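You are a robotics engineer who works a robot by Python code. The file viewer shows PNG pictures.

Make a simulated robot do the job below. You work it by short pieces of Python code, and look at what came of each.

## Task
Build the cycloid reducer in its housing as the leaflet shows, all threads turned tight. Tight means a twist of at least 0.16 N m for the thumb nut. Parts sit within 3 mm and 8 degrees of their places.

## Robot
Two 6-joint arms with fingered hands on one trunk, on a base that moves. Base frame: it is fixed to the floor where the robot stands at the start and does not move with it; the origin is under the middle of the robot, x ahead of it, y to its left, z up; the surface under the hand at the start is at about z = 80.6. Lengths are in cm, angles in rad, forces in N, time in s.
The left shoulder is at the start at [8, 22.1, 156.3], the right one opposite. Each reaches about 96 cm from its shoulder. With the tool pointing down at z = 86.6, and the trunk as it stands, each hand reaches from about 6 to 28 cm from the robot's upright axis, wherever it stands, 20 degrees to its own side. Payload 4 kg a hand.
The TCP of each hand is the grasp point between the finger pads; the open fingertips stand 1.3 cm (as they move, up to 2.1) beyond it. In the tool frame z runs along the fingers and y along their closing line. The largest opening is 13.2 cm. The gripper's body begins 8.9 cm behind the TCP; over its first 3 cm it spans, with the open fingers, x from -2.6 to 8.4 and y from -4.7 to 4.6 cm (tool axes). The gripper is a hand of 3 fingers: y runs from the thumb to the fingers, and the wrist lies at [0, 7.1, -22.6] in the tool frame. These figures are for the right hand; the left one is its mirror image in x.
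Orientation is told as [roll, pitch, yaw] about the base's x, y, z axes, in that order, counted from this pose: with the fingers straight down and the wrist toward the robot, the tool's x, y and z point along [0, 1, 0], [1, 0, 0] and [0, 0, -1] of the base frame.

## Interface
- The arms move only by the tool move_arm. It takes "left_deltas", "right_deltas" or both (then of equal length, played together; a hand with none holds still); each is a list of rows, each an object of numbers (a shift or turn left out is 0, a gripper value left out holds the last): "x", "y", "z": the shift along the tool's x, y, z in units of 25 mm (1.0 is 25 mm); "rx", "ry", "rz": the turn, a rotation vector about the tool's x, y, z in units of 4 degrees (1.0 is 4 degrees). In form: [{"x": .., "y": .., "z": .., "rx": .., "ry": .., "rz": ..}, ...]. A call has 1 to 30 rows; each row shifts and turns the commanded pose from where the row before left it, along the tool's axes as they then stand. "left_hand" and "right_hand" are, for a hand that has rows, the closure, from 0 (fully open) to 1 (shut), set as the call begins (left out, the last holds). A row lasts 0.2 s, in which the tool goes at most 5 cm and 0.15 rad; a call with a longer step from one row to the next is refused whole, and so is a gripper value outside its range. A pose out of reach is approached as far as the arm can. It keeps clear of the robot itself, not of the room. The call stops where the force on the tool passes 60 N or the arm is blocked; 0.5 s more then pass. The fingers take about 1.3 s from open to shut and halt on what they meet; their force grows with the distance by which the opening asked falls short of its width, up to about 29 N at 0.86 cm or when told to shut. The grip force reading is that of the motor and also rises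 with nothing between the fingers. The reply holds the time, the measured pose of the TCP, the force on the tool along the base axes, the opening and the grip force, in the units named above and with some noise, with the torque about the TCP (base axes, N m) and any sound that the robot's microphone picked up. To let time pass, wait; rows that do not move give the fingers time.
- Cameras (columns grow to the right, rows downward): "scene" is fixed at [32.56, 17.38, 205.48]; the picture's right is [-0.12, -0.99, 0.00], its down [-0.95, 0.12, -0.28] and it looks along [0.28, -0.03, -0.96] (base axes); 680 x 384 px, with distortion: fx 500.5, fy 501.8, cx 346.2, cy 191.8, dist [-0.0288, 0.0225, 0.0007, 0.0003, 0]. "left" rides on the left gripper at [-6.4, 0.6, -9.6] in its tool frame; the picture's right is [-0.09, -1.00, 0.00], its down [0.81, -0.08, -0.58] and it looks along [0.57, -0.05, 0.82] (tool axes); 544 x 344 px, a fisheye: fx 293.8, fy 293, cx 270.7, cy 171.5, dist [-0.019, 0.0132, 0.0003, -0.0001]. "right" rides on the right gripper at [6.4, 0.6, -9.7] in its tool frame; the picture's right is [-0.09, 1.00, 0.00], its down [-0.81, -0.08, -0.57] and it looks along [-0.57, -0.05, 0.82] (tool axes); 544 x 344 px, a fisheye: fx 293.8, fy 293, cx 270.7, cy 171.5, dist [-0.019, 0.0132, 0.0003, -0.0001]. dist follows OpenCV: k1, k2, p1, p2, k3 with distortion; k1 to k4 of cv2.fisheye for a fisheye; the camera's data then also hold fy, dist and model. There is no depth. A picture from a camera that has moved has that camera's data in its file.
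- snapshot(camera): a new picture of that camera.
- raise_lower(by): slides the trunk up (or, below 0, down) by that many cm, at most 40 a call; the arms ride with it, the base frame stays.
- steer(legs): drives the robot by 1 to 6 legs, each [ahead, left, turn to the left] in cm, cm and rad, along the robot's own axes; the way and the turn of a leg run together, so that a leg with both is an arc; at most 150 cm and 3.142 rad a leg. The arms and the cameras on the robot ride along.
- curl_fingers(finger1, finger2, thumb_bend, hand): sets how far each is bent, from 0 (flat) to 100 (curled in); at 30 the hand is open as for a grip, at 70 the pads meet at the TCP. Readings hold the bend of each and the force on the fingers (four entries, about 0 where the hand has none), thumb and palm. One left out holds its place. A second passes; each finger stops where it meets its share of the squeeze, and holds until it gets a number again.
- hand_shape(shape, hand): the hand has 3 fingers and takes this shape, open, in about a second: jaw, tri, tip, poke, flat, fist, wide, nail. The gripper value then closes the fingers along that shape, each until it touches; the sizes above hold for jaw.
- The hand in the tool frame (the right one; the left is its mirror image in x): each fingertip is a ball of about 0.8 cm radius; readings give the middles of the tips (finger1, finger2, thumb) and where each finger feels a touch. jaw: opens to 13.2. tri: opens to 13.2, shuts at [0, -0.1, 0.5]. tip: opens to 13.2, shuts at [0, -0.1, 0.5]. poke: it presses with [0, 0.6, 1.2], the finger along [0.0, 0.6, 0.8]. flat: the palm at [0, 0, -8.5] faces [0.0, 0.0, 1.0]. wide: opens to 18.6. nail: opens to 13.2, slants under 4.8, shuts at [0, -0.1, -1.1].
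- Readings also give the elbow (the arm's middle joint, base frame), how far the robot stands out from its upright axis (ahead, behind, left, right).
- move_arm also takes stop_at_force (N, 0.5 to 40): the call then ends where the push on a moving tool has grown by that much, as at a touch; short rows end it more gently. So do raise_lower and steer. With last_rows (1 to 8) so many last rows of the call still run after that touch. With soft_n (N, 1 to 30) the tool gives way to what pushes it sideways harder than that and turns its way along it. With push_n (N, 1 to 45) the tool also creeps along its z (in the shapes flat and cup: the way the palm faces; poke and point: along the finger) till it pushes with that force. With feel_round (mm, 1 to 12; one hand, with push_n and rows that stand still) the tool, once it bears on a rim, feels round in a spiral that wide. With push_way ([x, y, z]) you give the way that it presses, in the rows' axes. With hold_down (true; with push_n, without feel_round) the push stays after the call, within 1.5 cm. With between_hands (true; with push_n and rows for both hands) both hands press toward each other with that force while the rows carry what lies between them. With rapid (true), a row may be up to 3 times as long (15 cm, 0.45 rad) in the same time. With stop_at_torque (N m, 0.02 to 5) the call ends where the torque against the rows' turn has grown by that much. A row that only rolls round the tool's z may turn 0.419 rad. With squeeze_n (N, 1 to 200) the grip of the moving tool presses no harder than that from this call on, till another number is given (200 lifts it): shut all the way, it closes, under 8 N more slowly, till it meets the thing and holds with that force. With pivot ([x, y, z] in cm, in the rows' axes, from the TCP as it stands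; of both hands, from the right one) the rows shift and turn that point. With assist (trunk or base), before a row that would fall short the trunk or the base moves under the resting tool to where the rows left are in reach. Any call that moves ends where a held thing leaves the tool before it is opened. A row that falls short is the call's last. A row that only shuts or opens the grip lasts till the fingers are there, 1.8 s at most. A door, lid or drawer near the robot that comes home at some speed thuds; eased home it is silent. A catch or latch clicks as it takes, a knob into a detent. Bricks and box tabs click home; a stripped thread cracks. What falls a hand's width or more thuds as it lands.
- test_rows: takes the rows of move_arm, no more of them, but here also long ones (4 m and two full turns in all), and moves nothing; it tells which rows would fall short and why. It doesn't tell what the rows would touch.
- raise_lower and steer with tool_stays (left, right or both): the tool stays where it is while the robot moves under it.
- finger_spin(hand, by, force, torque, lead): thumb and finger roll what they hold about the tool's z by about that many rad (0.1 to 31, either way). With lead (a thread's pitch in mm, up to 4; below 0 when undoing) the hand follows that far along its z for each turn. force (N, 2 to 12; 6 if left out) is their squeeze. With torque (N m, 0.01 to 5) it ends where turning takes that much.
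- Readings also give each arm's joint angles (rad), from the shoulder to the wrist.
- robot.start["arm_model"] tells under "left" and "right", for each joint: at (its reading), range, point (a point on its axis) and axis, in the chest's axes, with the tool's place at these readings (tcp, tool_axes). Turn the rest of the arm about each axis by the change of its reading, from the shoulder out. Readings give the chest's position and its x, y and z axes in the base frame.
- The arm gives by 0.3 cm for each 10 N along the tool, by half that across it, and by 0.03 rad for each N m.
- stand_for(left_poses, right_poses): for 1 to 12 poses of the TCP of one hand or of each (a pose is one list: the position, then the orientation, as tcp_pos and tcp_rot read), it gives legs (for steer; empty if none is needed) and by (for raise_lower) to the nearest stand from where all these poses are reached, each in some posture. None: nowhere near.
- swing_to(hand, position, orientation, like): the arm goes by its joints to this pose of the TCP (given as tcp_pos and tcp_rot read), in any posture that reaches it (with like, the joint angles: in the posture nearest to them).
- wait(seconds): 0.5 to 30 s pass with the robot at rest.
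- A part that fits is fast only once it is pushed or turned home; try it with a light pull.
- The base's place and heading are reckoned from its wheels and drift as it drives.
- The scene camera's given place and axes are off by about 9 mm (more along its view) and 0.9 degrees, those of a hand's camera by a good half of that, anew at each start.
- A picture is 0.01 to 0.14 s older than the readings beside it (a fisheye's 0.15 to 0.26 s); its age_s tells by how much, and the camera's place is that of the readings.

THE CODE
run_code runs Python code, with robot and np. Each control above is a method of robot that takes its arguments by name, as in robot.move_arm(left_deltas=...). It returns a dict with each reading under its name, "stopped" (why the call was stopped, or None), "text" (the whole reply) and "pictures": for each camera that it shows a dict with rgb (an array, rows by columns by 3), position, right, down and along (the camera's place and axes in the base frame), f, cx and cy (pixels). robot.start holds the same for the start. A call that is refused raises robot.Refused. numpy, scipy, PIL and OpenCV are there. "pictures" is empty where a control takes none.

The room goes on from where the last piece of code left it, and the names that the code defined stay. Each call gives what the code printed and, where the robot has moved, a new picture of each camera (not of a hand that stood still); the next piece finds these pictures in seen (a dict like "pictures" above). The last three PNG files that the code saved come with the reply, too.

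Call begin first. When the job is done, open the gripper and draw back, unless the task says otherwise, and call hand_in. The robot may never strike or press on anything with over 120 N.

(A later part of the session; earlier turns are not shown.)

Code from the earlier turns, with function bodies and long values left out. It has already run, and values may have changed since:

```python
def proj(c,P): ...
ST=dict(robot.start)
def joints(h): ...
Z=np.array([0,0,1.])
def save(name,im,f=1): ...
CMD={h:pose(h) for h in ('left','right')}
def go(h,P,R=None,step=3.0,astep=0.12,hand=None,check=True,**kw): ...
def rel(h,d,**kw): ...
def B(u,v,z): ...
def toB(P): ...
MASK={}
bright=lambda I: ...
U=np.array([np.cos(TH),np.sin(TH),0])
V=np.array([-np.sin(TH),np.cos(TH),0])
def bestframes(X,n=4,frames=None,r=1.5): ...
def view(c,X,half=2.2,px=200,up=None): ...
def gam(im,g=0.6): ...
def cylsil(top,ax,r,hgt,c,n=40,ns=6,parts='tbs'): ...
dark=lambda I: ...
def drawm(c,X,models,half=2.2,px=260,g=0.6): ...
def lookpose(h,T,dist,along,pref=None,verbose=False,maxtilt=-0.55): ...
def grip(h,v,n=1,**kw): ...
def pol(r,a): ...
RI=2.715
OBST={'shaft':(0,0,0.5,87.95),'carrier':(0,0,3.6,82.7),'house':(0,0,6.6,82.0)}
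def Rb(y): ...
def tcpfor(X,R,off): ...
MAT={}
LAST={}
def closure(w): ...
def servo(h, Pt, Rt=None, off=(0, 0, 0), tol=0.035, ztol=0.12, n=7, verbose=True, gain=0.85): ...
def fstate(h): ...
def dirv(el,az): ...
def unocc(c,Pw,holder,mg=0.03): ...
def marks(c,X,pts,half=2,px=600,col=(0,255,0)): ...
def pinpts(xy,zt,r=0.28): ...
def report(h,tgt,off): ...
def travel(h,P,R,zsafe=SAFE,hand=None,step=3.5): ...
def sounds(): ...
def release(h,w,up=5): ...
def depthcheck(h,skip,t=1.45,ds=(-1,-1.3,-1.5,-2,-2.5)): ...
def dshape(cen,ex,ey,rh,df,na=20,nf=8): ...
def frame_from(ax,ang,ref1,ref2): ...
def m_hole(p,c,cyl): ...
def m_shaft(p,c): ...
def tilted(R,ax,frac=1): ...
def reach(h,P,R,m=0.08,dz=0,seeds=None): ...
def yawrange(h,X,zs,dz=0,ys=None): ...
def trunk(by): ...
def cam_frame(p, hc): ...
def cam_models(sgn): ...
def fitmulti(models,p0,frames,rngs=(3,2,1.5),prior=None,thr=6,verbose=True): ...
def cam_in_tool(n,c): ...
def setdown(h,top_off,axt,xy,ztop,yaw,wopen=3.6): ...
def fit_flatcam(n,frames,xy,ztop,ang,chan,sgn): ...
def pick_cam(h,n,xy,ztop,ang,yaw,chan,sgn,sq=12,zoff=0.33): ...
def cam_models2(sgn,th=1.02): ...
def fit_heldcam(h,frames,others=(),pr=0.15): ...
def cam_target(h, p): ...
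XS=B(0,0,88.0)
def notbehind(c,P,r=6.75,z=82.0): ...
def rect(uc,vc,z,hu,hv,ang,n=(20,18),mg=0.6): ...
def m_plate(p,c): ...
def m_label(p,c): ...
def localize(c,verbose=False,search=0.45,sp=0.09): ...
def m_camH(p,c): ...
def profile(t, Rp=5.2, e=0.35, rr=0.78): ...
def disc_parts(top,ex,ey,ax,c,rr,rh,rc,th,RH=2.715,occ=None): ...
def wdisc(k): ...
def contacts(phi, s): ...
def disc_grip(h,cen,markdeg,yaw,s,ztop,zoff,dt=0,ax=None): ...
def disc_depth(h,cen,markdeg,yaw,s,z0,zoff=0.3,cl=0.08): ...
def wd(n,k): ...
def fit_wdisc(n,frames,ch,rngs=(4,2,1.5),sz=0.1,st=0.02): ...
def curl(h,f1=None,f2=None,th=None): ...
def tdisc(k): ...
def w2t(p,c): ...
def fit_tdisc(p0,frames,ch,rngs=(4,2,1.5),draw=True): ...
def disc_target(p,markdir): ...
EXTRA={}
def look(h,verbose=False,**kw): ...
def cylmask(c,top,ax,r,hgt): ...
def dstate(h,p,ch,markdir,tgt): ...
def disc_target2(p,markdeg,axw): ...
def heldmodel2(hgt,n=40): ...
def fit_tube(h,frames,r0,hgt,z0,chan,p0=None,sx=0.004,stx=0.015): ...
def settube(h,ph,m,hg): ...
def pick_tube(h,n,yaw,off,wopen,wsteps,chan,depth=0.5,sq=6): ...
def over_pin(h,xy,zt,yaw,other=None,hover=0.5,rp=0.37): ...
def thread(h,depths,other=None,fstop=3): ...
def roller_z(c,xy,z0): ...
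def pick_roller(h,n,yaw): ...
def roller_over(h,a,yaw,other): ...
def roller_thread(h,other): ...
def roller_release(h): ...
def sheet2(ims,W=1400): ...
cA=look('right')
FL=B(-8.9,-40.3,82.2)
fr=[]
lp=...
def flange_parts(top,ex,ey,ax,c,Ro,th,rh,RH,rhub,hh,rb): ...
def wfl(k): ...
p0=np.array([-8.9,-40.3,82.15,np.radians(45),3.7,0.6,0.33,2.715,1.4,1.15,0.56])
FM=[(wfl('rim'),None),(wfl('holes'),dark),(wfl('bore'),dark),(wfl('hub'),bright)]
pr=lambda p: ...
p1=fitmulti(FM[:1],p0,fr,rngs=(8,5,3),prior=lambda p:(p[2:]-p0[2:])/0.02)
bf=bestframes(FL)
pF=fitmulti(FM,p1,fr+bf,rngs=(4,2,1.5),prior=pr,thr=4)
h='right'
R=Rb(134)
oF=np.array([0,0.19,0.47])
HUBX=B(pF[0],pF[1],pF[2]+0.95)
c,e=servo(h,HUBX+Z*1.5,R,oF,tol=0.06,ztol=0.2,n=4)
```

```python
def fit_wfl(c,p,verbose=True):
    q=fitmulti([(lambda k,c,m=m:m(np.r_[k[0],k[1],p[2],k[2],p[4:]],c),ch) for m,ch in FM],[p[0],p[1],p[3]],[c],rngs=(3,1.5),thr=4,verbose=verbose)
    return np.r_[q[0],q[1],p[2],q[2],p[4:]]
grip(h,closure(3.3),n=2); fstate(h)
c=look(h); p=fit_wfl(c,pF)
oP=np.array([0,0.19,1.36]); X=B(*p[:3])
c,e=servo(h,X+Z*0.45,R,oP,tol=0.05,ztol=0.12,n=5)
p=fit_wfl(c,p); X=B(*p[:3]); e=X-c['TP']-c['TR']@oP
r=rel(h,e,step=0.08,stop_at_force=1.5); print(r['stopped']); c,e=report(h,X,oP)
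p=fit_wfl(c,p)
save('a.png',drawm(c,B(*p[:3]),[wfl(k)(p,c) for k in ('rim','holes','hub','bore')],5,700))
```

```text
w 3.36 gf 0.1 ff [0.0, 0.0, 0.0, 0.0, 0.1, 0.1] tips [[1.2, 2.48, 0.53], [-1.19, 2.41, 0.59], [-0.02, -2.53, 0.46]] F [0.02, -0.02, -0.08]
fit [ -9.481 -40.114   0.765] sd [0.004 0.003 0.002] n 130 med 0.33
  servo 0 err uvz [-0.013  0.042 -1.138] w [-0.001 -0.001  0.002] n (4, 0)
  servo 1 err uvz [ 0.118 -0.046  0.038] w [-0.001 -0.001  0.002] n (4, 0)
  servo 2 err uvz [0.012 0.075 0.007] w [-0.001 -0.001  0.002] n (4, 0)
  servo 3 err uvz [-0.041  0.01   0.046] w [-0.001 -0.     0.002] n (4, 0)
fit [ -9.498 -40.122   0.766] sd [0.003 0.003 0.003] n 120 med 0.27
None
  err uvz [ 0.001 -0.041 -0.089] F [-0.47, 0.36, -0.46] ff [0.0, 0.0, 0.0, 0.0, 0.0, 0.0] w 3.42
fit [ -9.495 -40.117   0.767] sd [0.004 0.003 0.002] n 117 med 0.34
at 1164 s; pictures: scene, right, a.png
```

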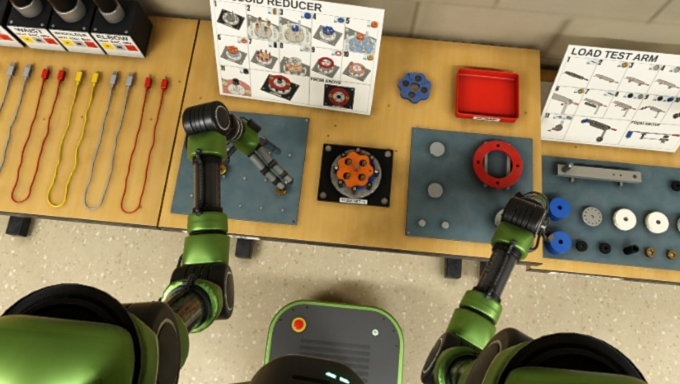

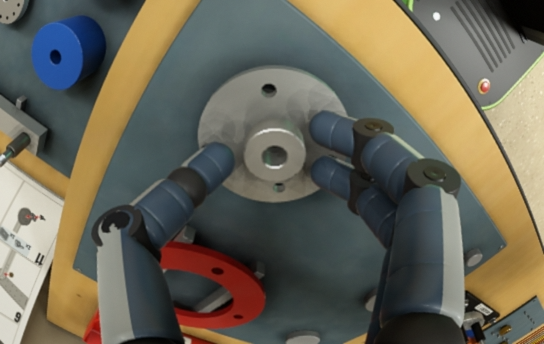

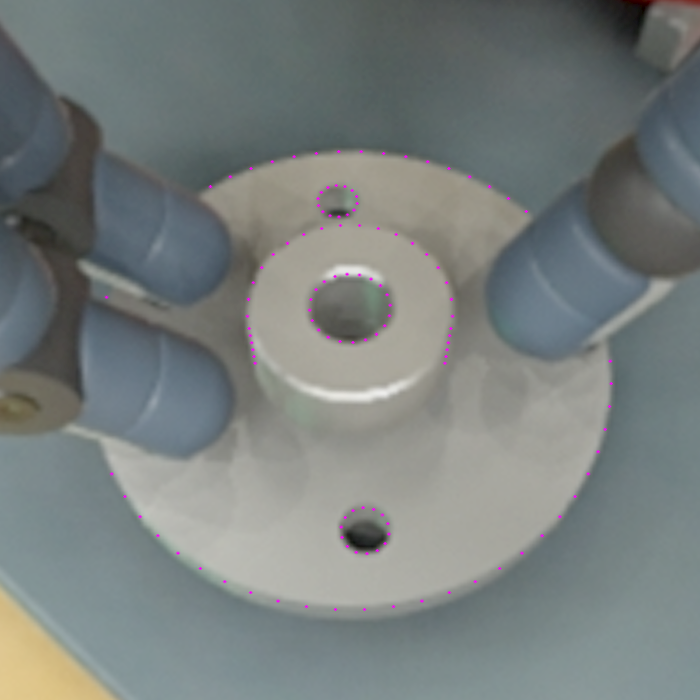

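```python
for i in range(4):
    r=rel(h,[0,0,-0.08],step=0.04,stop_at_force=1.5); print(r['stopped']); c,e=report(h,X,oP)
    if r['stopped'] or max(ST['right_finger forces'])>0.4: break
p=fit_wfl(c,p)
def w2tf(p,c):
    return w2t(np.r_[p[:4],0,0],c)
pt0=w2tf(p,c); print('before',pt0)
for w in (2.85,2.3,1.6): grip(h,closure(w),n=2,squeeze_n=12); fstate(h)
cg=look(h)
FD=[3.7,0.05,0.31,2.70,1.37,1.14,0.54]
def tfl(k):
    def m(p,c):
        hc=c.get('holder',c); top,ex,ey,ax=cam_frame(p,hc); r=flange_parts(top,ex,ey,ax,c,*FD)[k]
        return r[:3]+(r[3]&unocc(c,r[0],hc,0.15),)
    return m
TFM=[(tfl('rim'),None),(tfl('holes'),dark),(tfl('bore'),dark),(tfl('hub'),bright)]
def fit_tfl(p0,frames,rngs=(4,2,1.5),px=600):
    p=fitmulti(TFM,p0,frames,rngs=rngs,thr=4)
    return p,[drawm(c,cam_frame(p,c.get('holder',c))[0],[m(p,c) for m,_ in TFM],5,px) for c in frames]
pg,im1=fit_tfl(pt0,[cg])
rel(h,[0,0,2.0],step=0.5); c1=look(h); fstate(h)
pt,im2=fit_tfl(pg,[c1])
save('a.png',sheet2(im1+im2))
```

```text
None
  err uvz [ 0.007 -0.012 -0.025] F [-0.11, -0.13, 0.12] ff [0.0, 0.0, 0.1, 0.1, 0.0, 0.0] w 3.42
None
  err uvz [0.016 0.013 0.107] F [-0.1, -0.03, 0.18] ff [0.0, 0.2, 0.1, 0.0, 0.1, 0.1] w 3.42
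None
  err uvz [0.015 0.021 0.122] F [0.12, -0.19, 1.41] ff [0.1, 0.5, 0.0, 0.1, 1.0, 0.0] w 3.4
fit [ -9.503 -40.125   0.768] sd [0.004 0.003 0.002] n 115 med 0.33
before [-0.02   0.196  1.238  0.    -0.001  3.139]
  w 2.61 gf 1.7 ff [0.4, 1.0, 0.1, 0.0, 0.7, 0.0] tips [[1.07, 1.93, 0.37], [-1.2, 1.97, 0.56], [0.06, -2.01, 0.31]] F [0.06, -0.1, 0.7]
  w 2.42 gf 4.6 ff [1.4, 2.4, 0.0, 0.0, 3.6, 0.0] tips [[1.23, 1.9, 0.44], [-1.2, 1.97, 0.56], [-0.03, -1.91, 0.33]] F [0.0, 0.4, 0.4]
  w 2.29 gf 8.5 ff [3.4, 3.5, 0.0, 0.1, 5.9, 0.1] tips [[1.2, 1.77, 0.46], [-1.16, 1.89, 0.56], [0.0, -1.72, 0.3]] F [-0.23, 0.48, 0.94]
fit [-0.123  0.235  1.322  0.002  0.01   3.13 ] sd [0.008 0.004 0.014 0.002 0.003 0.003] n 105 med 0.25
  w 2.27 gf 12.0 ff [4.0, 5.8, 0.0, 0.0, 10.1, 0.0] tips [[1.2, 1.77, 0.46], [-1.16, 1.89, 0.56], [0.0, -1.72, 0.3]] F [0.47, -0.06, -0.69]
fit [-0.09   0.247  1.304 -0.015  0.025  3.121] sd [0.01  0.004 0.015 0.002 0.005 0.003] n 93 med 0.32
at 1173 s; pictures: scene, right, a.png
```

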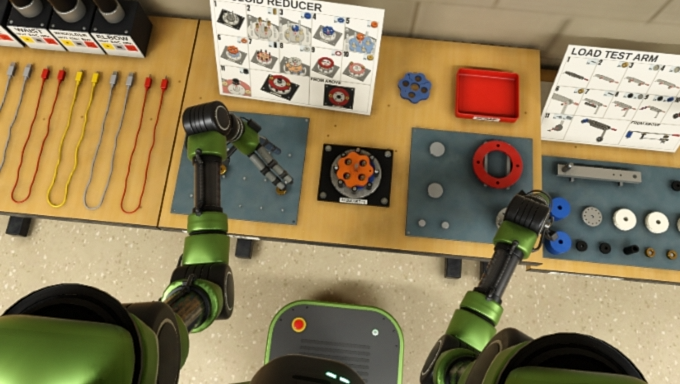

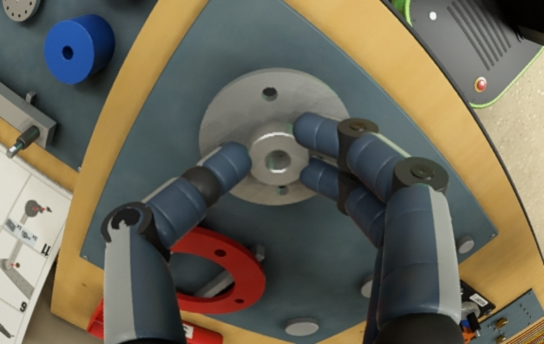

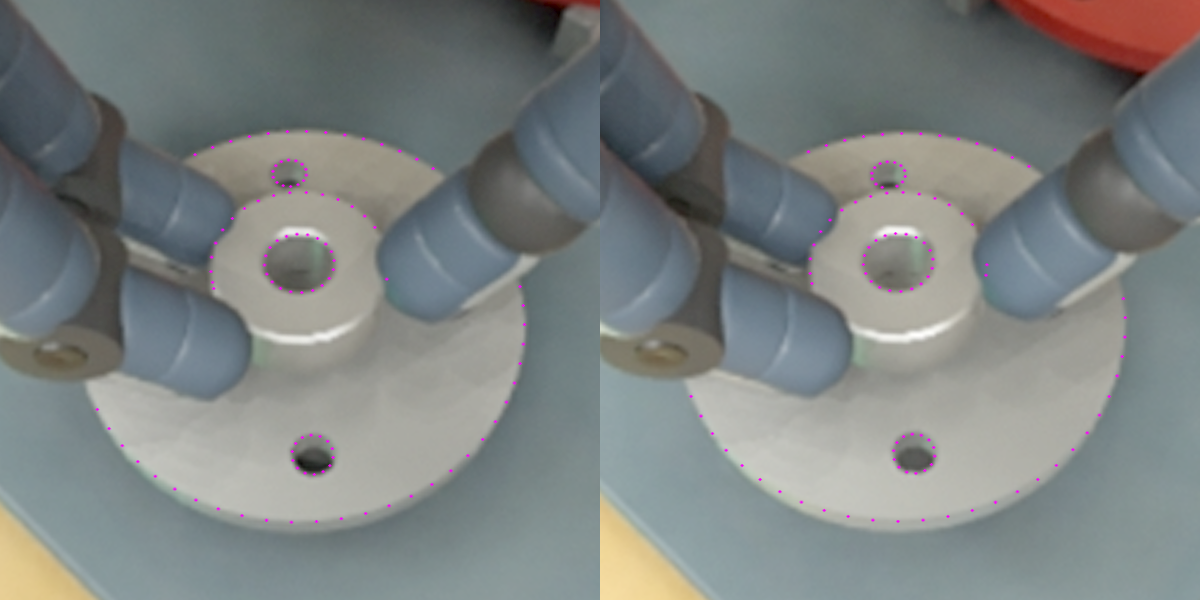

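```python
TH=0.62
def fl_target(p,deg):
    ex,ey,ax=frame_from(np.array([p[3],p[4],-1.0]),p[5],np.array([1.,0,0]),np.array([0,1.,0]))
    return disc_target2(p,deg,Z), p[:3]-ax*TH
def flstate(h,p,px=600):
    c=look(h); p,ims=fit_tfl(p,[c],rngs=(3,1.5),px=px); top,ex,ey,ax=cam_frame(p,c)
    print('  flange bottom',toB(top-ax*TH),'ang',np.degrees(np.arctan2(ex@V,ex@U)).round(2),'tilt',(ax@U).round(3),(ax@V).round(3),'F',ST[h+'_mean force'],'ff',ST[h+'_finger forces'],c['nloc'])
    return c,p,ims[0]
top,ex,ey,ax=cam_frame(pt,c1); EXTRA[h]=cylmask(c1,top,ax,3.95,0.8)
Rt,bot=fl_target(pt,45)
travel(h,tcpfor(XS+Z*1.3,Rt,bot),Rt,zsafe=92,step=2.5)
c,e=servo(h,XS+Z*0.6,Rt,bot,tol=0.035,ztol=0.15,gain=0.7)
c,pt,im=flstate(h,pt)
cl=look('left'); cl['holder']=c
pins=np.vstack([pinpts(pol(RI,a),85.65,0.25) for a in (45,135,225,315)])
M=np.vstack([m(pt,cl)[0][m(pt,cl)[3]] for m,_ in TFM])
save('a.png',sheet2([im,marks(cl,B(0,0,87),np.vstack([pins,M,pinpts((0,0),88,0.5)]),4.5,600),marks(cA,B(0,0,85.5),pins,4.5,600)],1800))
```

```text
servo 0 err uvz [ 0.032  0.024 -0.673] w [ 0.005 -0.    -0.   ] n (31, 56)
  servo 1 err uvz [ 0.02  -0.035 -0.072] w [ 0.004 -0.    -0.001] n (33, 55)
  servo 2 err uvz [0.016 0.016 0.035] w [ 0.005 -0.    -0.001] n (34, 56)
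fit [0.03  0.267 1.112 0.011 0.03  3.114] sd [0.012 0.005 0.019 0.003 0.005 0.002] n 98 med 0.38
  flange bottom [-0.099 -0.078 88.761] ang 45.41 tilt -0.022 -0.009 F [-0.03, 0.15, -0.75] ff [3.8, 6.3, 0.0, 0.1, 9.8, 0.0] (33, 56)
at 1183 s; pictures: scene, right, a.png
```

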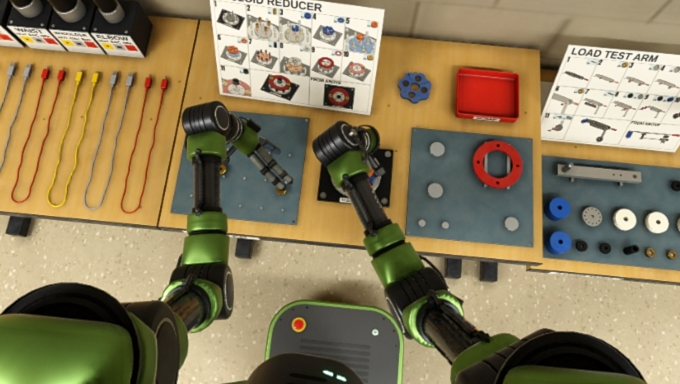

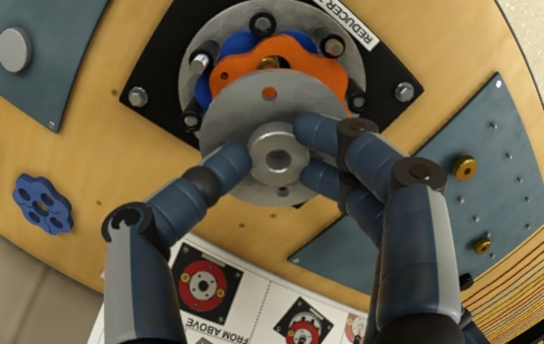

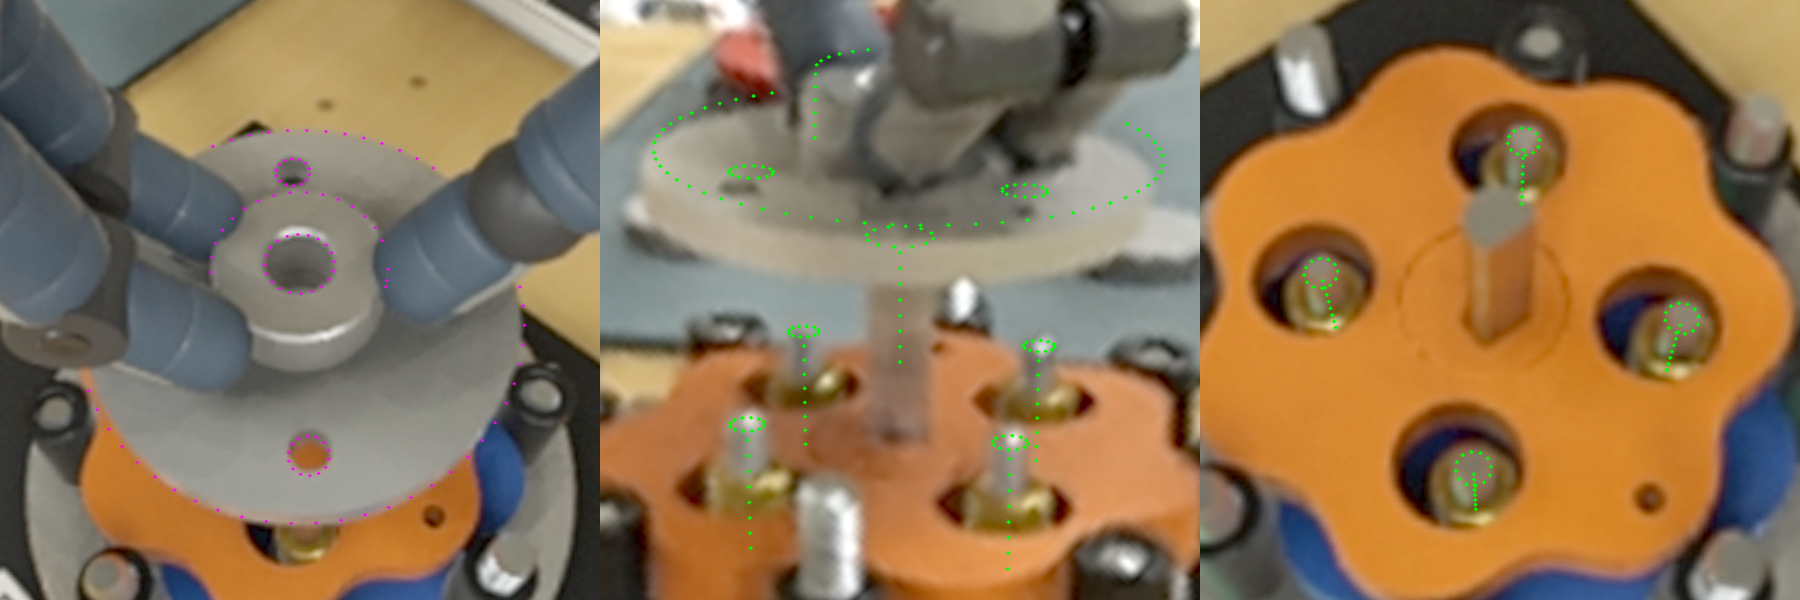

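```python
def tfl2(k,th=0.62):
    def m(p,c):
        hc=c.get('holder',c); top,ex,ey,ax=cam_frame(p,hc)
        if k=='side':
            r=cylsil(top,ax,3.7,p[6] if len(p)>6 else th,c,n=64,ns=4,parts='Tbs'); 
            P=r[0]; d=(c['position']-top); d-=ax*(d@ax); d/=np.linalg.norm(d)
            sel=r[3]&((P-top)@d>-1.0)&('holder' in c)
            return r[:3]+(sel&unocc(c,P,hc,0.15),)
        r=flange_parts(top,ex,ey,ax,c,*FD)[k]; sel=r[3]&unocc(c,r[0],hc,0.15)
        if k=='rim':
            d=(c['position']-top); d-=ax*(d@ax); d/=np.linalg.norm(d); sel&=((r[0]-top)@d<1.8)&('holder' not in c)
        if k in('bore',) and 'holder' in c: sel&=False
        return r[:3]+(sel,)
    return m
TFM2=[(tfl2('rim'),None),(tfl2('side'),None),(tfl2('holes'),dark),(tfl2('bore'),dark),(tfl2('hub'),None)]
pA=np.array([-0.09,0.247,1.304,-0.015,0.025,3.121,0.62])
p2=fitmulti(TFM2,pA,[c,cl],rngs=(2.5,1.5,1.5),thr=4)
top,ex,ey,ax=cam_frame(p2,c); print(toB(top-ax*p2[6]),np.degrees(np.arctan2(ex@V,ex@U)),ax@U,ax@V)
save('a.png',sheet2([drawm(k,top,[m(p2,k) for m,_ in TFM2],4.5,800) for k in (c,cl)],1800))
```

```text
fit [-0.154  0.244  1.361  0.025  0.036  3.109  0.611] sd [0.005 0.005 0.006 0.002 0.002 0.003 0.011] n 186 med 0.22
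[ 0.056  0.041 88.523] 45.762909415920795 -0.03634010792743379 -0.01464026755214294
at 1183 s; pictures: a.png
```

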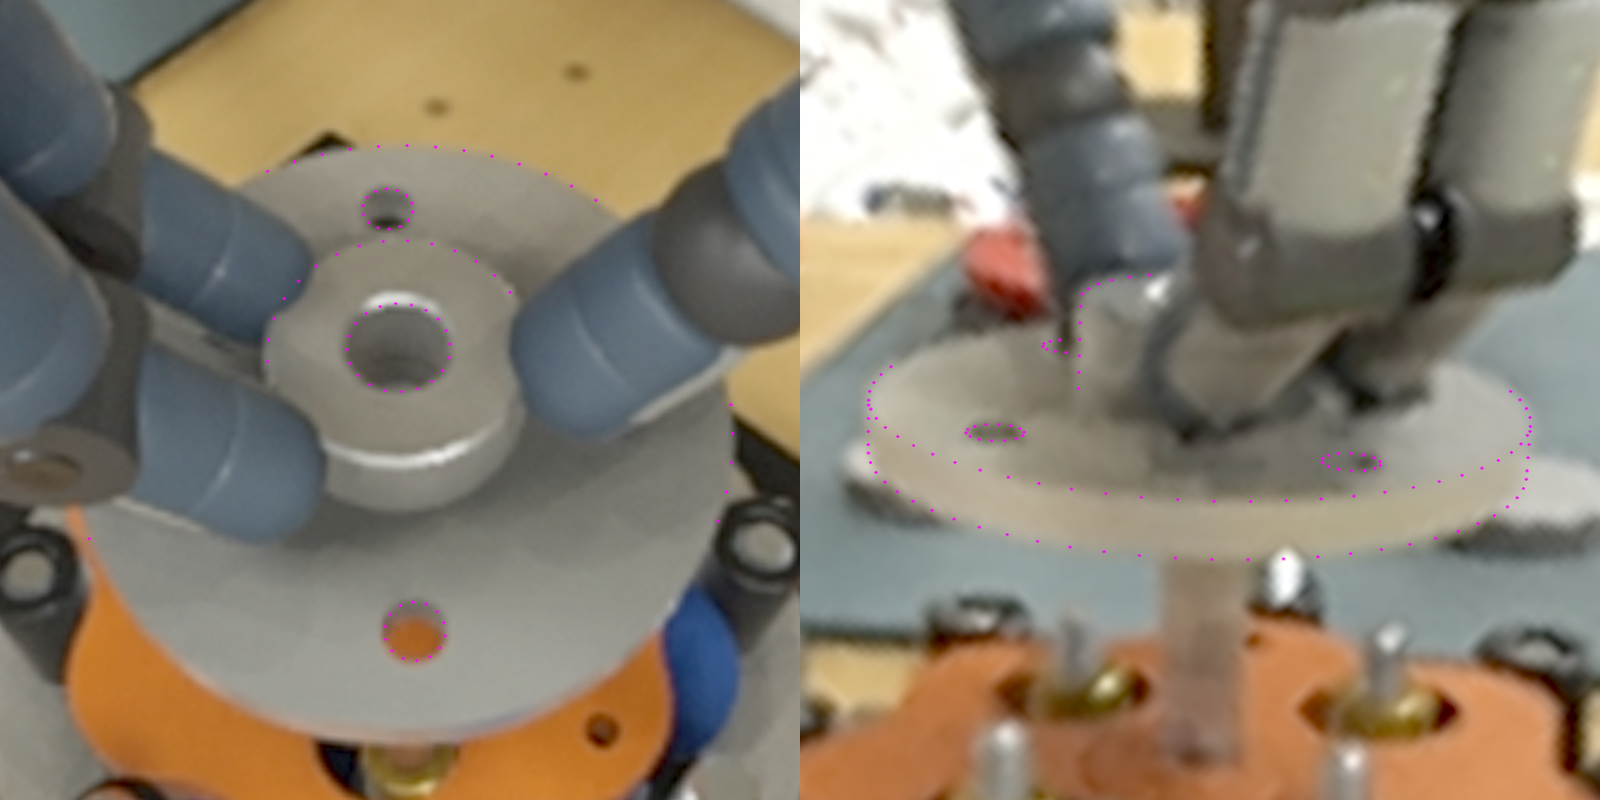

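```python
TH=0.61
def flstate2(p,px=500,draw=True):
    c=look('right'); cl=look('left'); cl['holder']=c
    p=fitmulti(TFM2,p[:6],[c,cl],rngs=(2.5,1.5),thr=4,verbose=False); top,ex,ey,ax=cam_frame(p,c)
    print('  p',p,'| bottom',toB(top-ax*TH),'ang',np.degrees(np.arctan2(ex@V,ex@U)).round(2),'tilt',(ax@U).round(3),(ax@V).round(3),'F',ST['right_mean force'],'ff',ST['right_finger forces'],c['nloc'])
    return c,p,np.vstack([drawm(k,top,[m(p,k) for m,_ in TFM2],4.5,px) for k in (c,cl)])
pt=p2[:6]; Rt,bot=fl_target(pt,45)
c,e=servo(h,XS+Z*0.4,Rt,bot,tol=0.035,ztol=0.15,gain=0.7)
c,pt,im=flstate2(pt); ims=[im]
Rt,bot=fl_target(pt,45); e=XS-c['TP']-c['TR']@bot
if np.hypot(*e[:2])<0.07:
    r=rel(h,[0,0,e[2]-0.4],step=0.1,stop_at_force=3); print(r['stopped']); sounds()
    c,pt,im=flstate2(pt); ims.append(im)
save('a.png',sheet2(ims,1800))
```

```text
servo 0 err uvz [-0.055 -0.043 -0.124] w [-0.006  0.039 -0.013] n (33, 57)
  servo 1 err uvz [ 0.062 -0.066 -0.145] w [-0.007  0.017 -0.004] n (36, 55)
  servo 2 err uvz [0.004 0.047 0.021] w [ 0.001  0.006 -0.004] n (34, 60)
  servo 3 err uvz [-0.017  0.036  0.009] w [ 0.001  0.006 -0.004] n (34, 59)
  servo 4 err uvz [ 0.085 -0.013  0.009] w [ 0.001  0.006 -0.004] n (33, 59)
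  servo 5 err uvz [-0.029  0.034  0.015] w [ 0.001  0.006 -0.004] n (34, 59)
  servo 6 err uvz [-0.035 -0.036  0.114] w [ 0.001  0.006 -0.004] n (33, 59)
  p [-0.158  0.222  1.38   0.03   0.019  3.105] | bottom [ 0.046  0.029 88.268] ang 45.42 tilt 0.002 -0.016 F [-0.35, -0.13, -0.7] ff [3.8, 6.3, 0.0, 0.1, 9.7, 0.1] (33, 58)
None
  p [-0.16   0.232  1.362  0.026  0.021  3.104] | bottom [-0.036  0.023 87.699] ang 45.46 tilt 0.004 -0.012 F [0.01, -0.11, -0.75] ff [3.7, 6.4, 0.0, 0.1, 9.6, 0.1] (32, 63)
at 1193 s; pictures: scene, right, a.png
```

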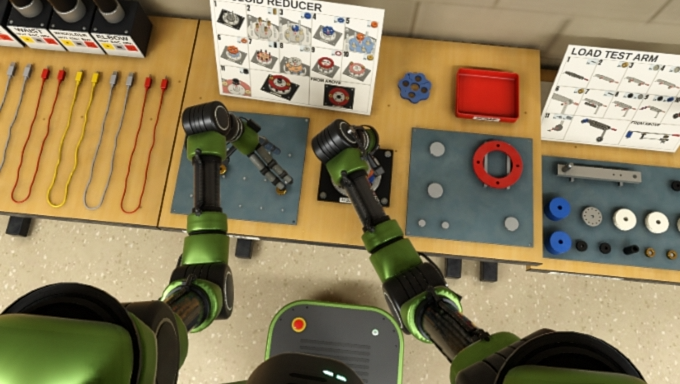

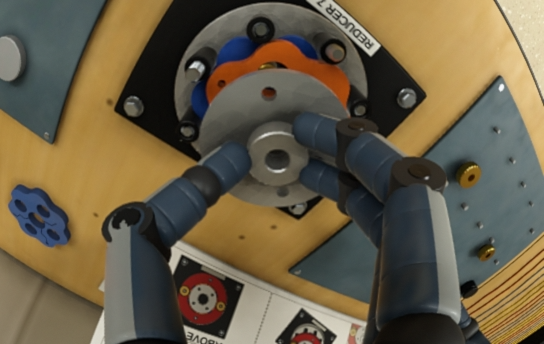

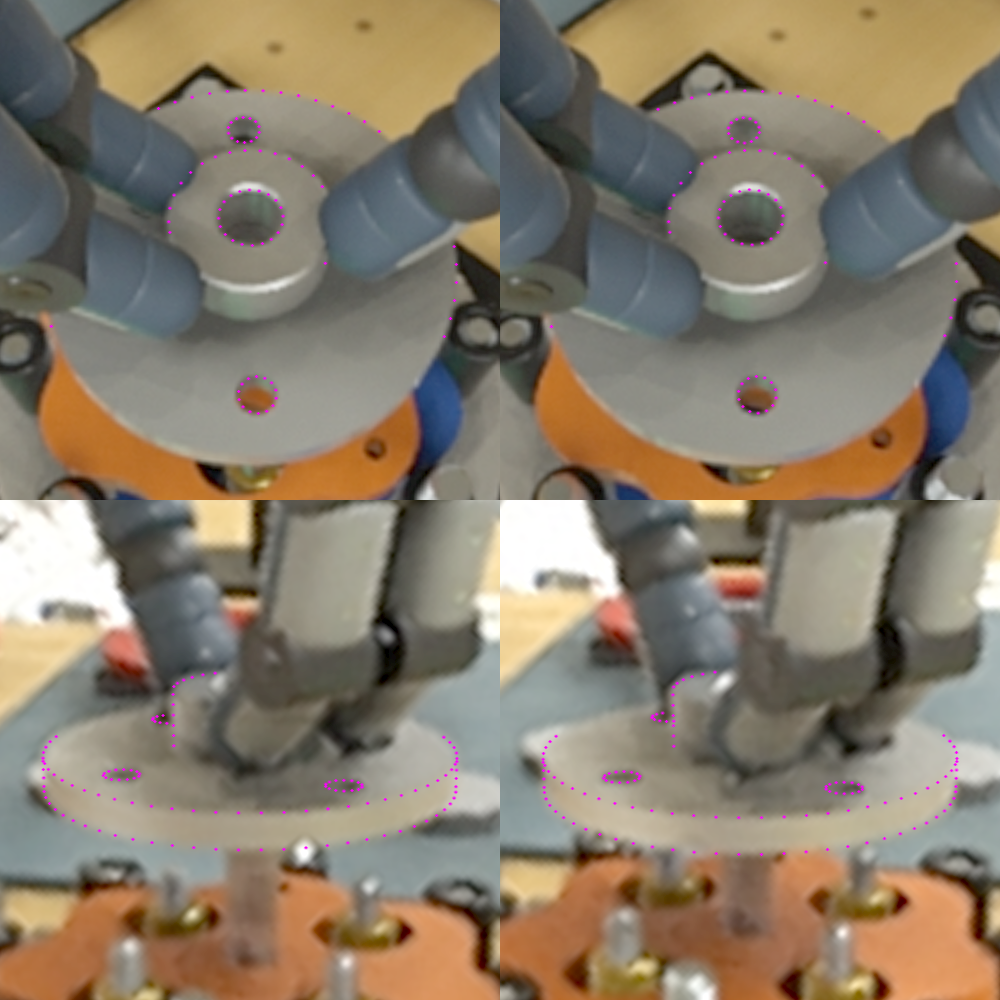

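```python
ims=[]
for zb in (86.8,86.0):
    top,ex,ey,ax=cam_frame(pt,c); b=toB(top-ax*TH)
    r=rel(h,-0.5*(b[0]*U+b[1]*V)*(np.hypot(*b[:2])>0.04)+Z*(zb-b[2]),step=0.15,stop_at_force=3); print(r['stopped']); sounds()
    c,pt,im=flstate2(pt); ims.append(im)
    if r['stopped']: break
cl=LAST['left']
save('a.png',sheet2(ims+[marks(cl,B(0,0,86),pins,4.5,1000)],2000))
```

```text
None
  p [-0.157  0.226  1.365  0.03   0.021  3.104] | bottom [-0.01   0.04  86.713] ang 45.47 tilt 0.0 -0.015 F [-0.26, -0.26, -0.74] ff [3.8, 6.4, 0.0, 0.0, 9.7, 0.1] (24, 65)
None
  p [-0.152  0.234  1.367  0.03   0.02   3.104] | bottom [ 0.024  0.024 86.045] ang 45.46 tilt 0.0 -0.016 F [-0.18, -0.31, -1.09] ff [3.9, 6.5, 0.0, 0.0, 9.9, 0.1] (27, 64)
at 1198 s; pictures: scene, right, a.png
```

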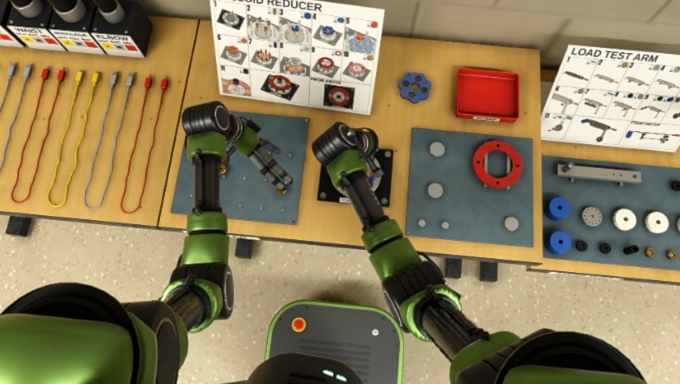

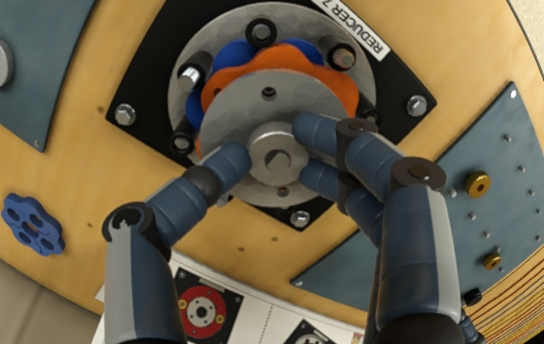

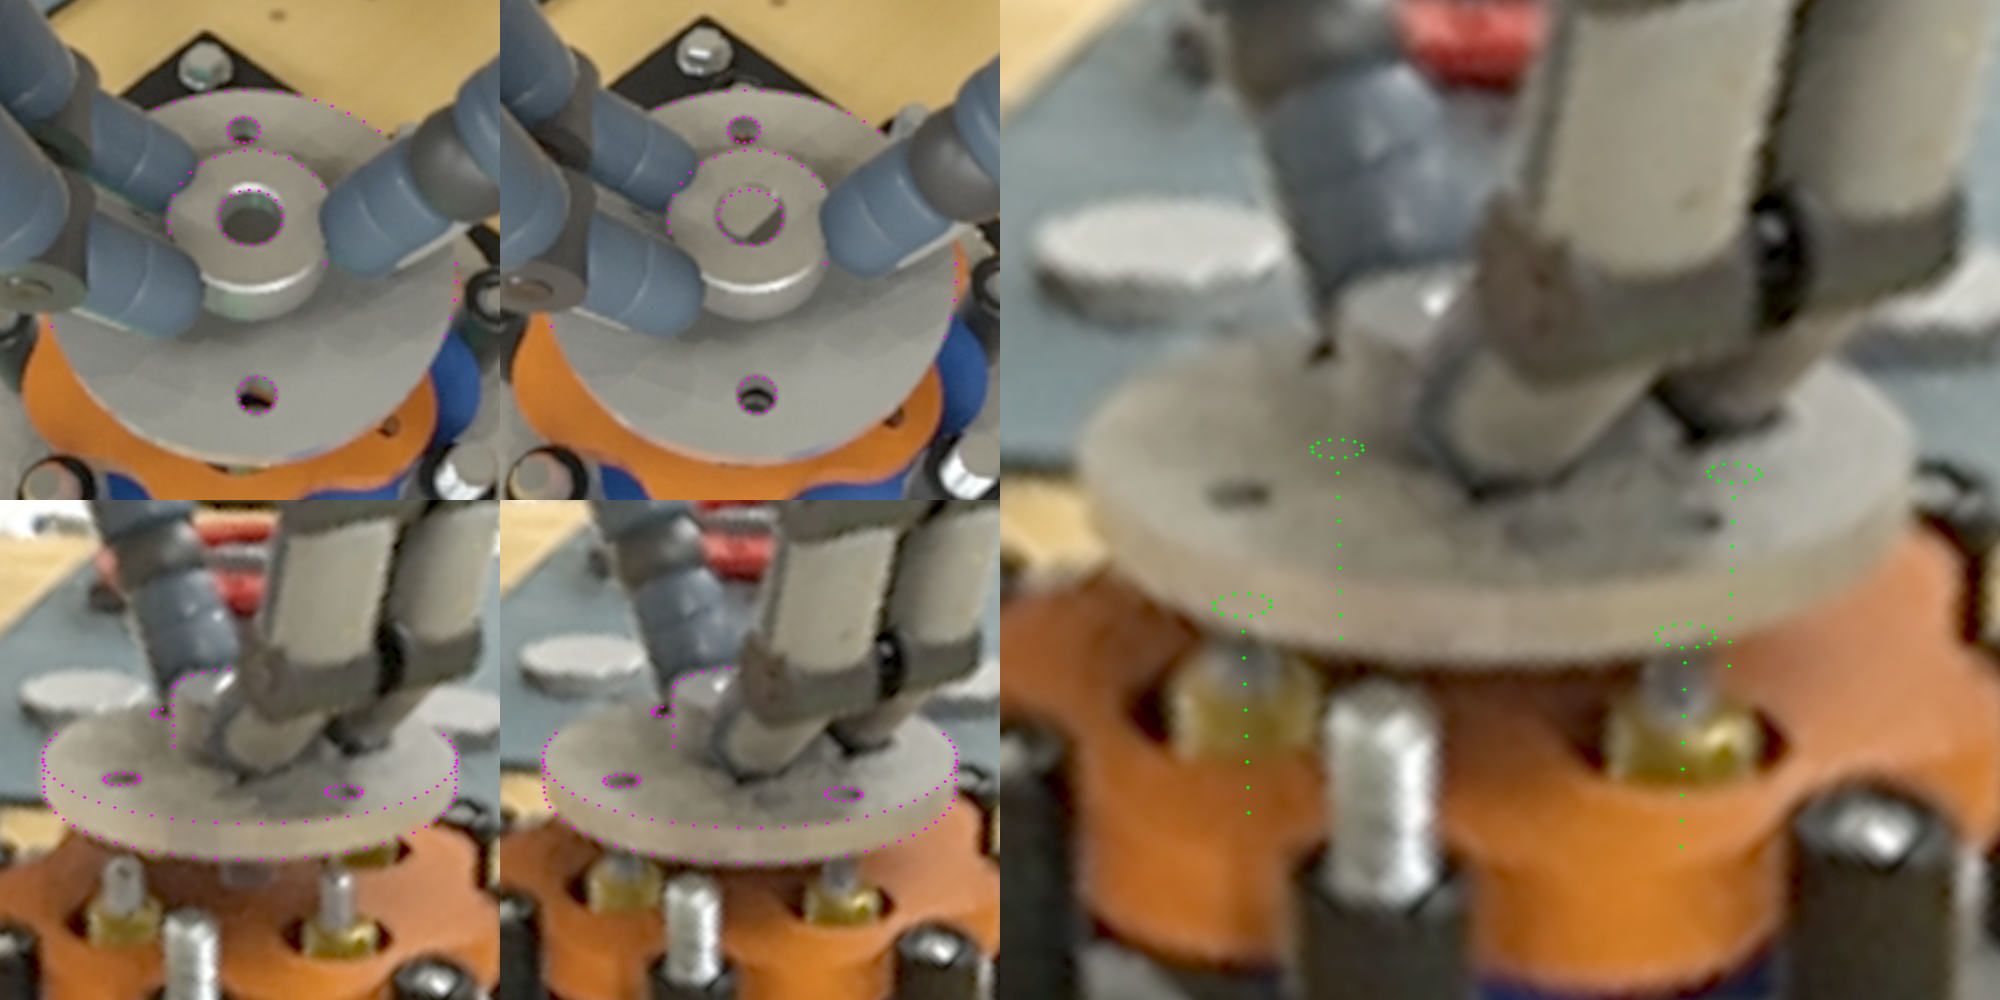

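```python
ims=[]
for zb in (85.35,84.75):
    top,ex,ey,ax=cam_frame(pt,c); b=toB(top-ax*TH)
    r=rel(h,Z*(zb-b[2]),step=0.08,stop_at_force=3); print(r['stopped']); sounds()
    c,pt,im=flstate2(pt); ims.append(im)
    if r['stopped']: break
cl=LAST['left']
save('a.png',sheet2(ims+[marks(cl,B(0,0,86),pins,4.5,1000)],2000))
```

```text
None
  p [-0.18   0.224  1.371  0.033  0.021  3.104] | bottom [ 0.013 -0.029 85.336] ang 45.42 tilt -0.002 -0.018 F [0.82, 1.14, -0.78] ff [3.7, 7.1, 0.1, 0.0, 9.7, 0.0] (22, 66)
  [mv] right stopped: stopped in row 8 (right hand): the force on the tool changed by as much as was asked; the commanded pose now lies on the row's line, as far along as the tool got off by [-0.027 -0.019  0.282] 0.002
stopped in row 8 (right hand): the force on the tool changed by as much as was asked; the commanded pose now lies on the row's line, as far along as the tool got
  p [-0.169  0.227  1.355  0.021  0.026  3.104] | bottom [ 0.011 -0.052 84.986] ang 45.44 tilt 0.003 -0.005 F [0.14, 0.69, -0.68] ff [4.0, 7.3, 0.1, 0.0, 10.3, 0.0] (20, 64)
at 1204 s; pictures: scene, right, a.png
```

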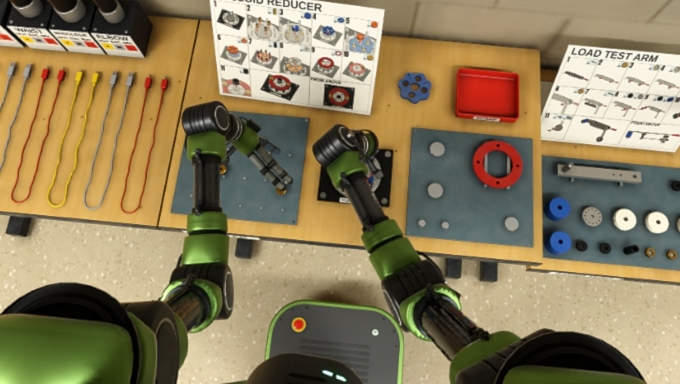

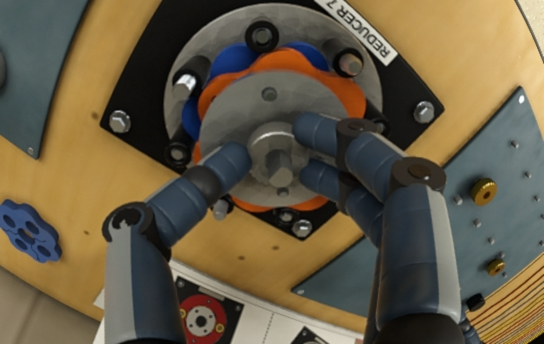

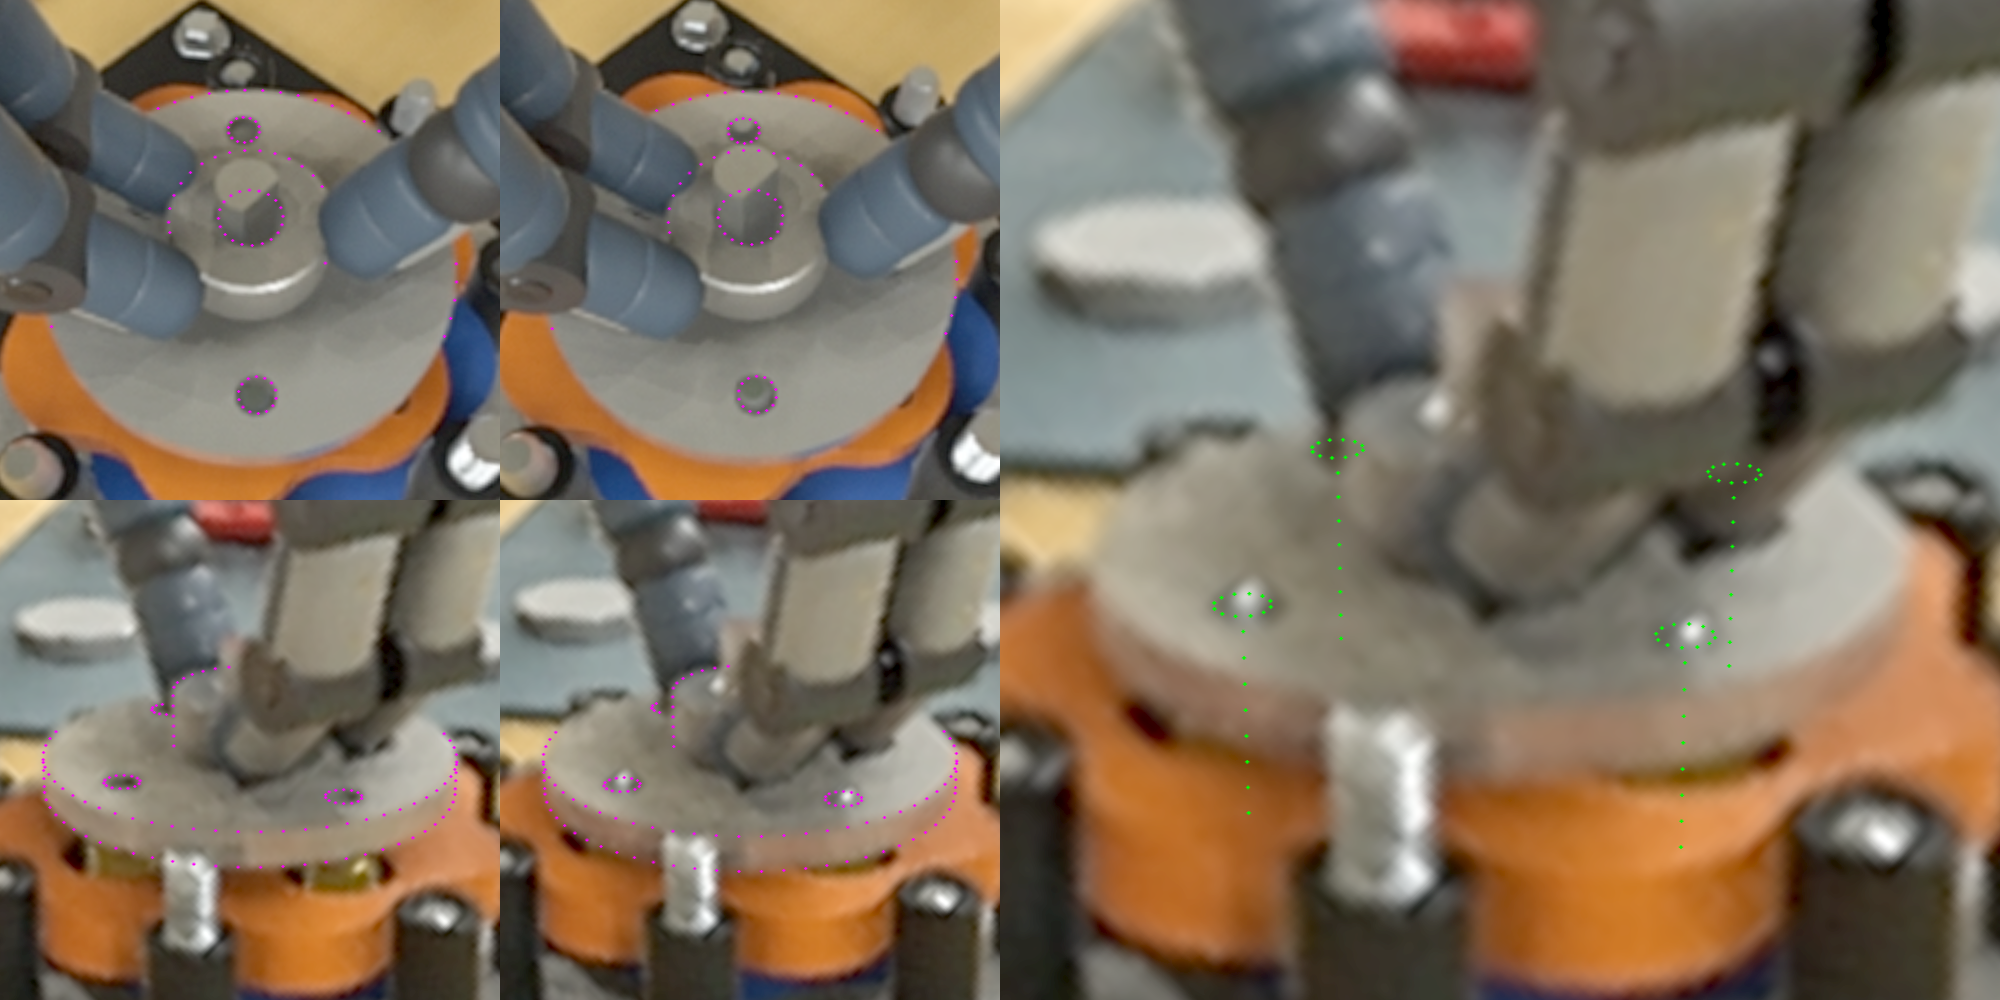

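```python
grip(h,closure(2.7),n=2); grip(h,closure(3.5),n=2); sounds(); fstate(h)
rel(h,[0,0,5.5],step=0.7); EXTRA[h]=None
grip(h,0,n=4); cB=look(h)
OBST['flange']=(0,0,3.7,85.62); OBST['hub']=(0,0,1.4,86.8); MAT.pop('flange'); MAT.pop('hub'); MAT['ped4']=(-9.5,-40.1,2.1,81.6)
pS=fitmulti([(lambda k,c,m=m:m(np.r_[k,FD],c),ch) for m,ch in FM[:2]],[0,0,85.6,np.radians(45)],[cB,look('left')],thr=4); print(np.degrees(pS[3]))
RG=B(6.6,-37.3,82.5); frR=[]
go(h,B(6.6,-37.3,92),Rb(135)); go(h,B(6.6,-37.3,88),Rb(135),step=2); frR.append(look(h))
go(h,B(6.6,-37.3,88),Rb(90),step=2); frR.append(look(h))
print([c['nloc'] for c in frR]); print(yawrange(h,RG,[0,5]), yawrange(h,B(0,0,85),[0,6]))
save('a.png',sheet2([gam(view(cB,B(0,0,85),7,600)[0])]+[gam(view(c,RG,8,600)[0]) for c in frR],1800))
```

```text
w 3.46 gf 0.1 ff [0.1, 0.1, 0.0, 0.0, 8.7, 0.0] tips [[1.18, 2.53, 0.61], [-1.18, 2.49, 0.49], [0.04, -2.34, 0.34]] F [-3.0, 4.15, 2.47]
fit [-0.046  0.034 85.588  0.779] sd [0.005 0.005 0.006 0.003] n 218 med 0.32
44.62176077366935
Traceback (most recent call last):
  File "code133", line 7, in <module>
    go(h,B(6.6,-37.3,92),Rb(135)); go(h,B(6.6,-37.3,88),Rb(135),step=2); frR.append(look(h))
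    ~~^^^^^^^^^^^^^^^^^^^^^^^^^^^
  File "code18", line 28, in go
    if not ok: raise Exception(f'path not reachable at {mm} q={q}')
               ^^^^^^^^^^^^^^^^^^^^^^^^^^^^^^^^^^^^^^^^^^^^^^^^^^^^
Exception: path not reachable at 0.8 q=[ 0.185  0.197  0.     1.47   0.037 -0.978 -3.002]
at 1211 s; pictures: scene, right
```

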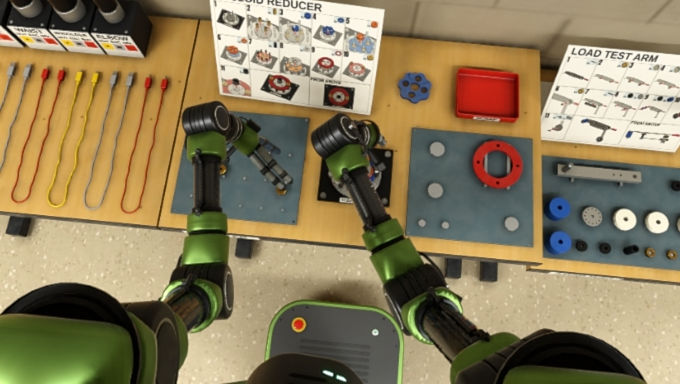

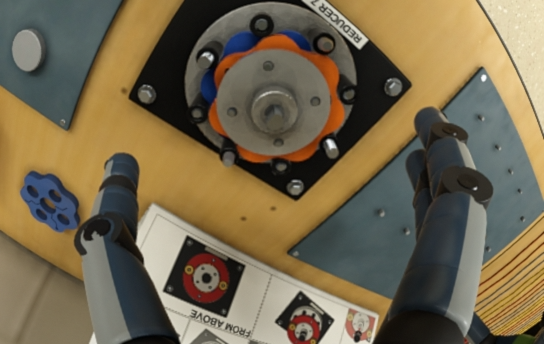

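```python
print(yawrange(h,RG,[0,5]), yawrange(h,B(0,0,85),[0,6]))
frR=[]
go(h,B(6.6,-37.3,92),Rb(115)); go(h,B(6.6,-37.3,88),Rb(115),step=2); frR.append(look(h))
go(h,B(6.6,-37.3,88),Rb(65),step=2); frR.append(look(h))
print([c['nloc'] for c in frR])
save('a.png',sheet2([gam(view(cB,B(0,0,85),7,600)[0])]+[gam(view(c,RG,8,600)[0]) for c in frR],1800))
```

```text
(50, 105) (50, 215)
Traceback (most recent call last):
  File "code134", line 3, in <module>
    go(h,B(6.6,-37.3,92),Rb(115)); go(h,B(6.6,-37.3,88),Rb(115),step=2); frR.append(look(h))
    ~~^^^^^^^^^^^^^^^^^^^^^^^^^^^
  File "code18", line 28, in go
    if not ok: raise Exception(f'path not reachable at {mm} q={q}')
               ^^^^^^^^^^^^^^^^^^^^^^^^^^^^^^^^^^^^^^^^^^^^^^^^^^^^
Exception: path not reachable at 1.0 q=[ 0.306  0.278  0.     1.354 -0.007 -0.934 -3.002]
at 1211 s; pictures: none, as the robot has not moved
```

```python
print(yawrange(h,RG,[0,5],ys=range(-60,220,5)), yawrange(h,B(0,0,85),[0,6],ys=range(-60,220,5)))
frR=[]
go(h,B(6.6,-37.3,92),Rb(95)); go(h,B(6.6,-37.3,88),Rb(95),step=2); frR.append(look(h)); print(joints(h))
go(h,B(6.6,-37.3,88),Rb(45),step=2); frR.append(look(h)); print(joints(h))
print([c['nloc'] for c in frR])
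save('a.png',sheet2([gam(view(cB,B(0,0,85),7,600)[0])]+[gam(view(c,RG,8,600)[0]) for c in frR],1800))
```

```text
(30, 105) (35, 215)
[ 0.262  0.298  0.     1.208 -0.326 -0.874 -2.616]
[ 0.187  0.45   0.     0.977 -0.7   -1.316 -1.649]
[(7, 0), (6, 0)]
at 1219 s; pictures: scene, right, a.png
```

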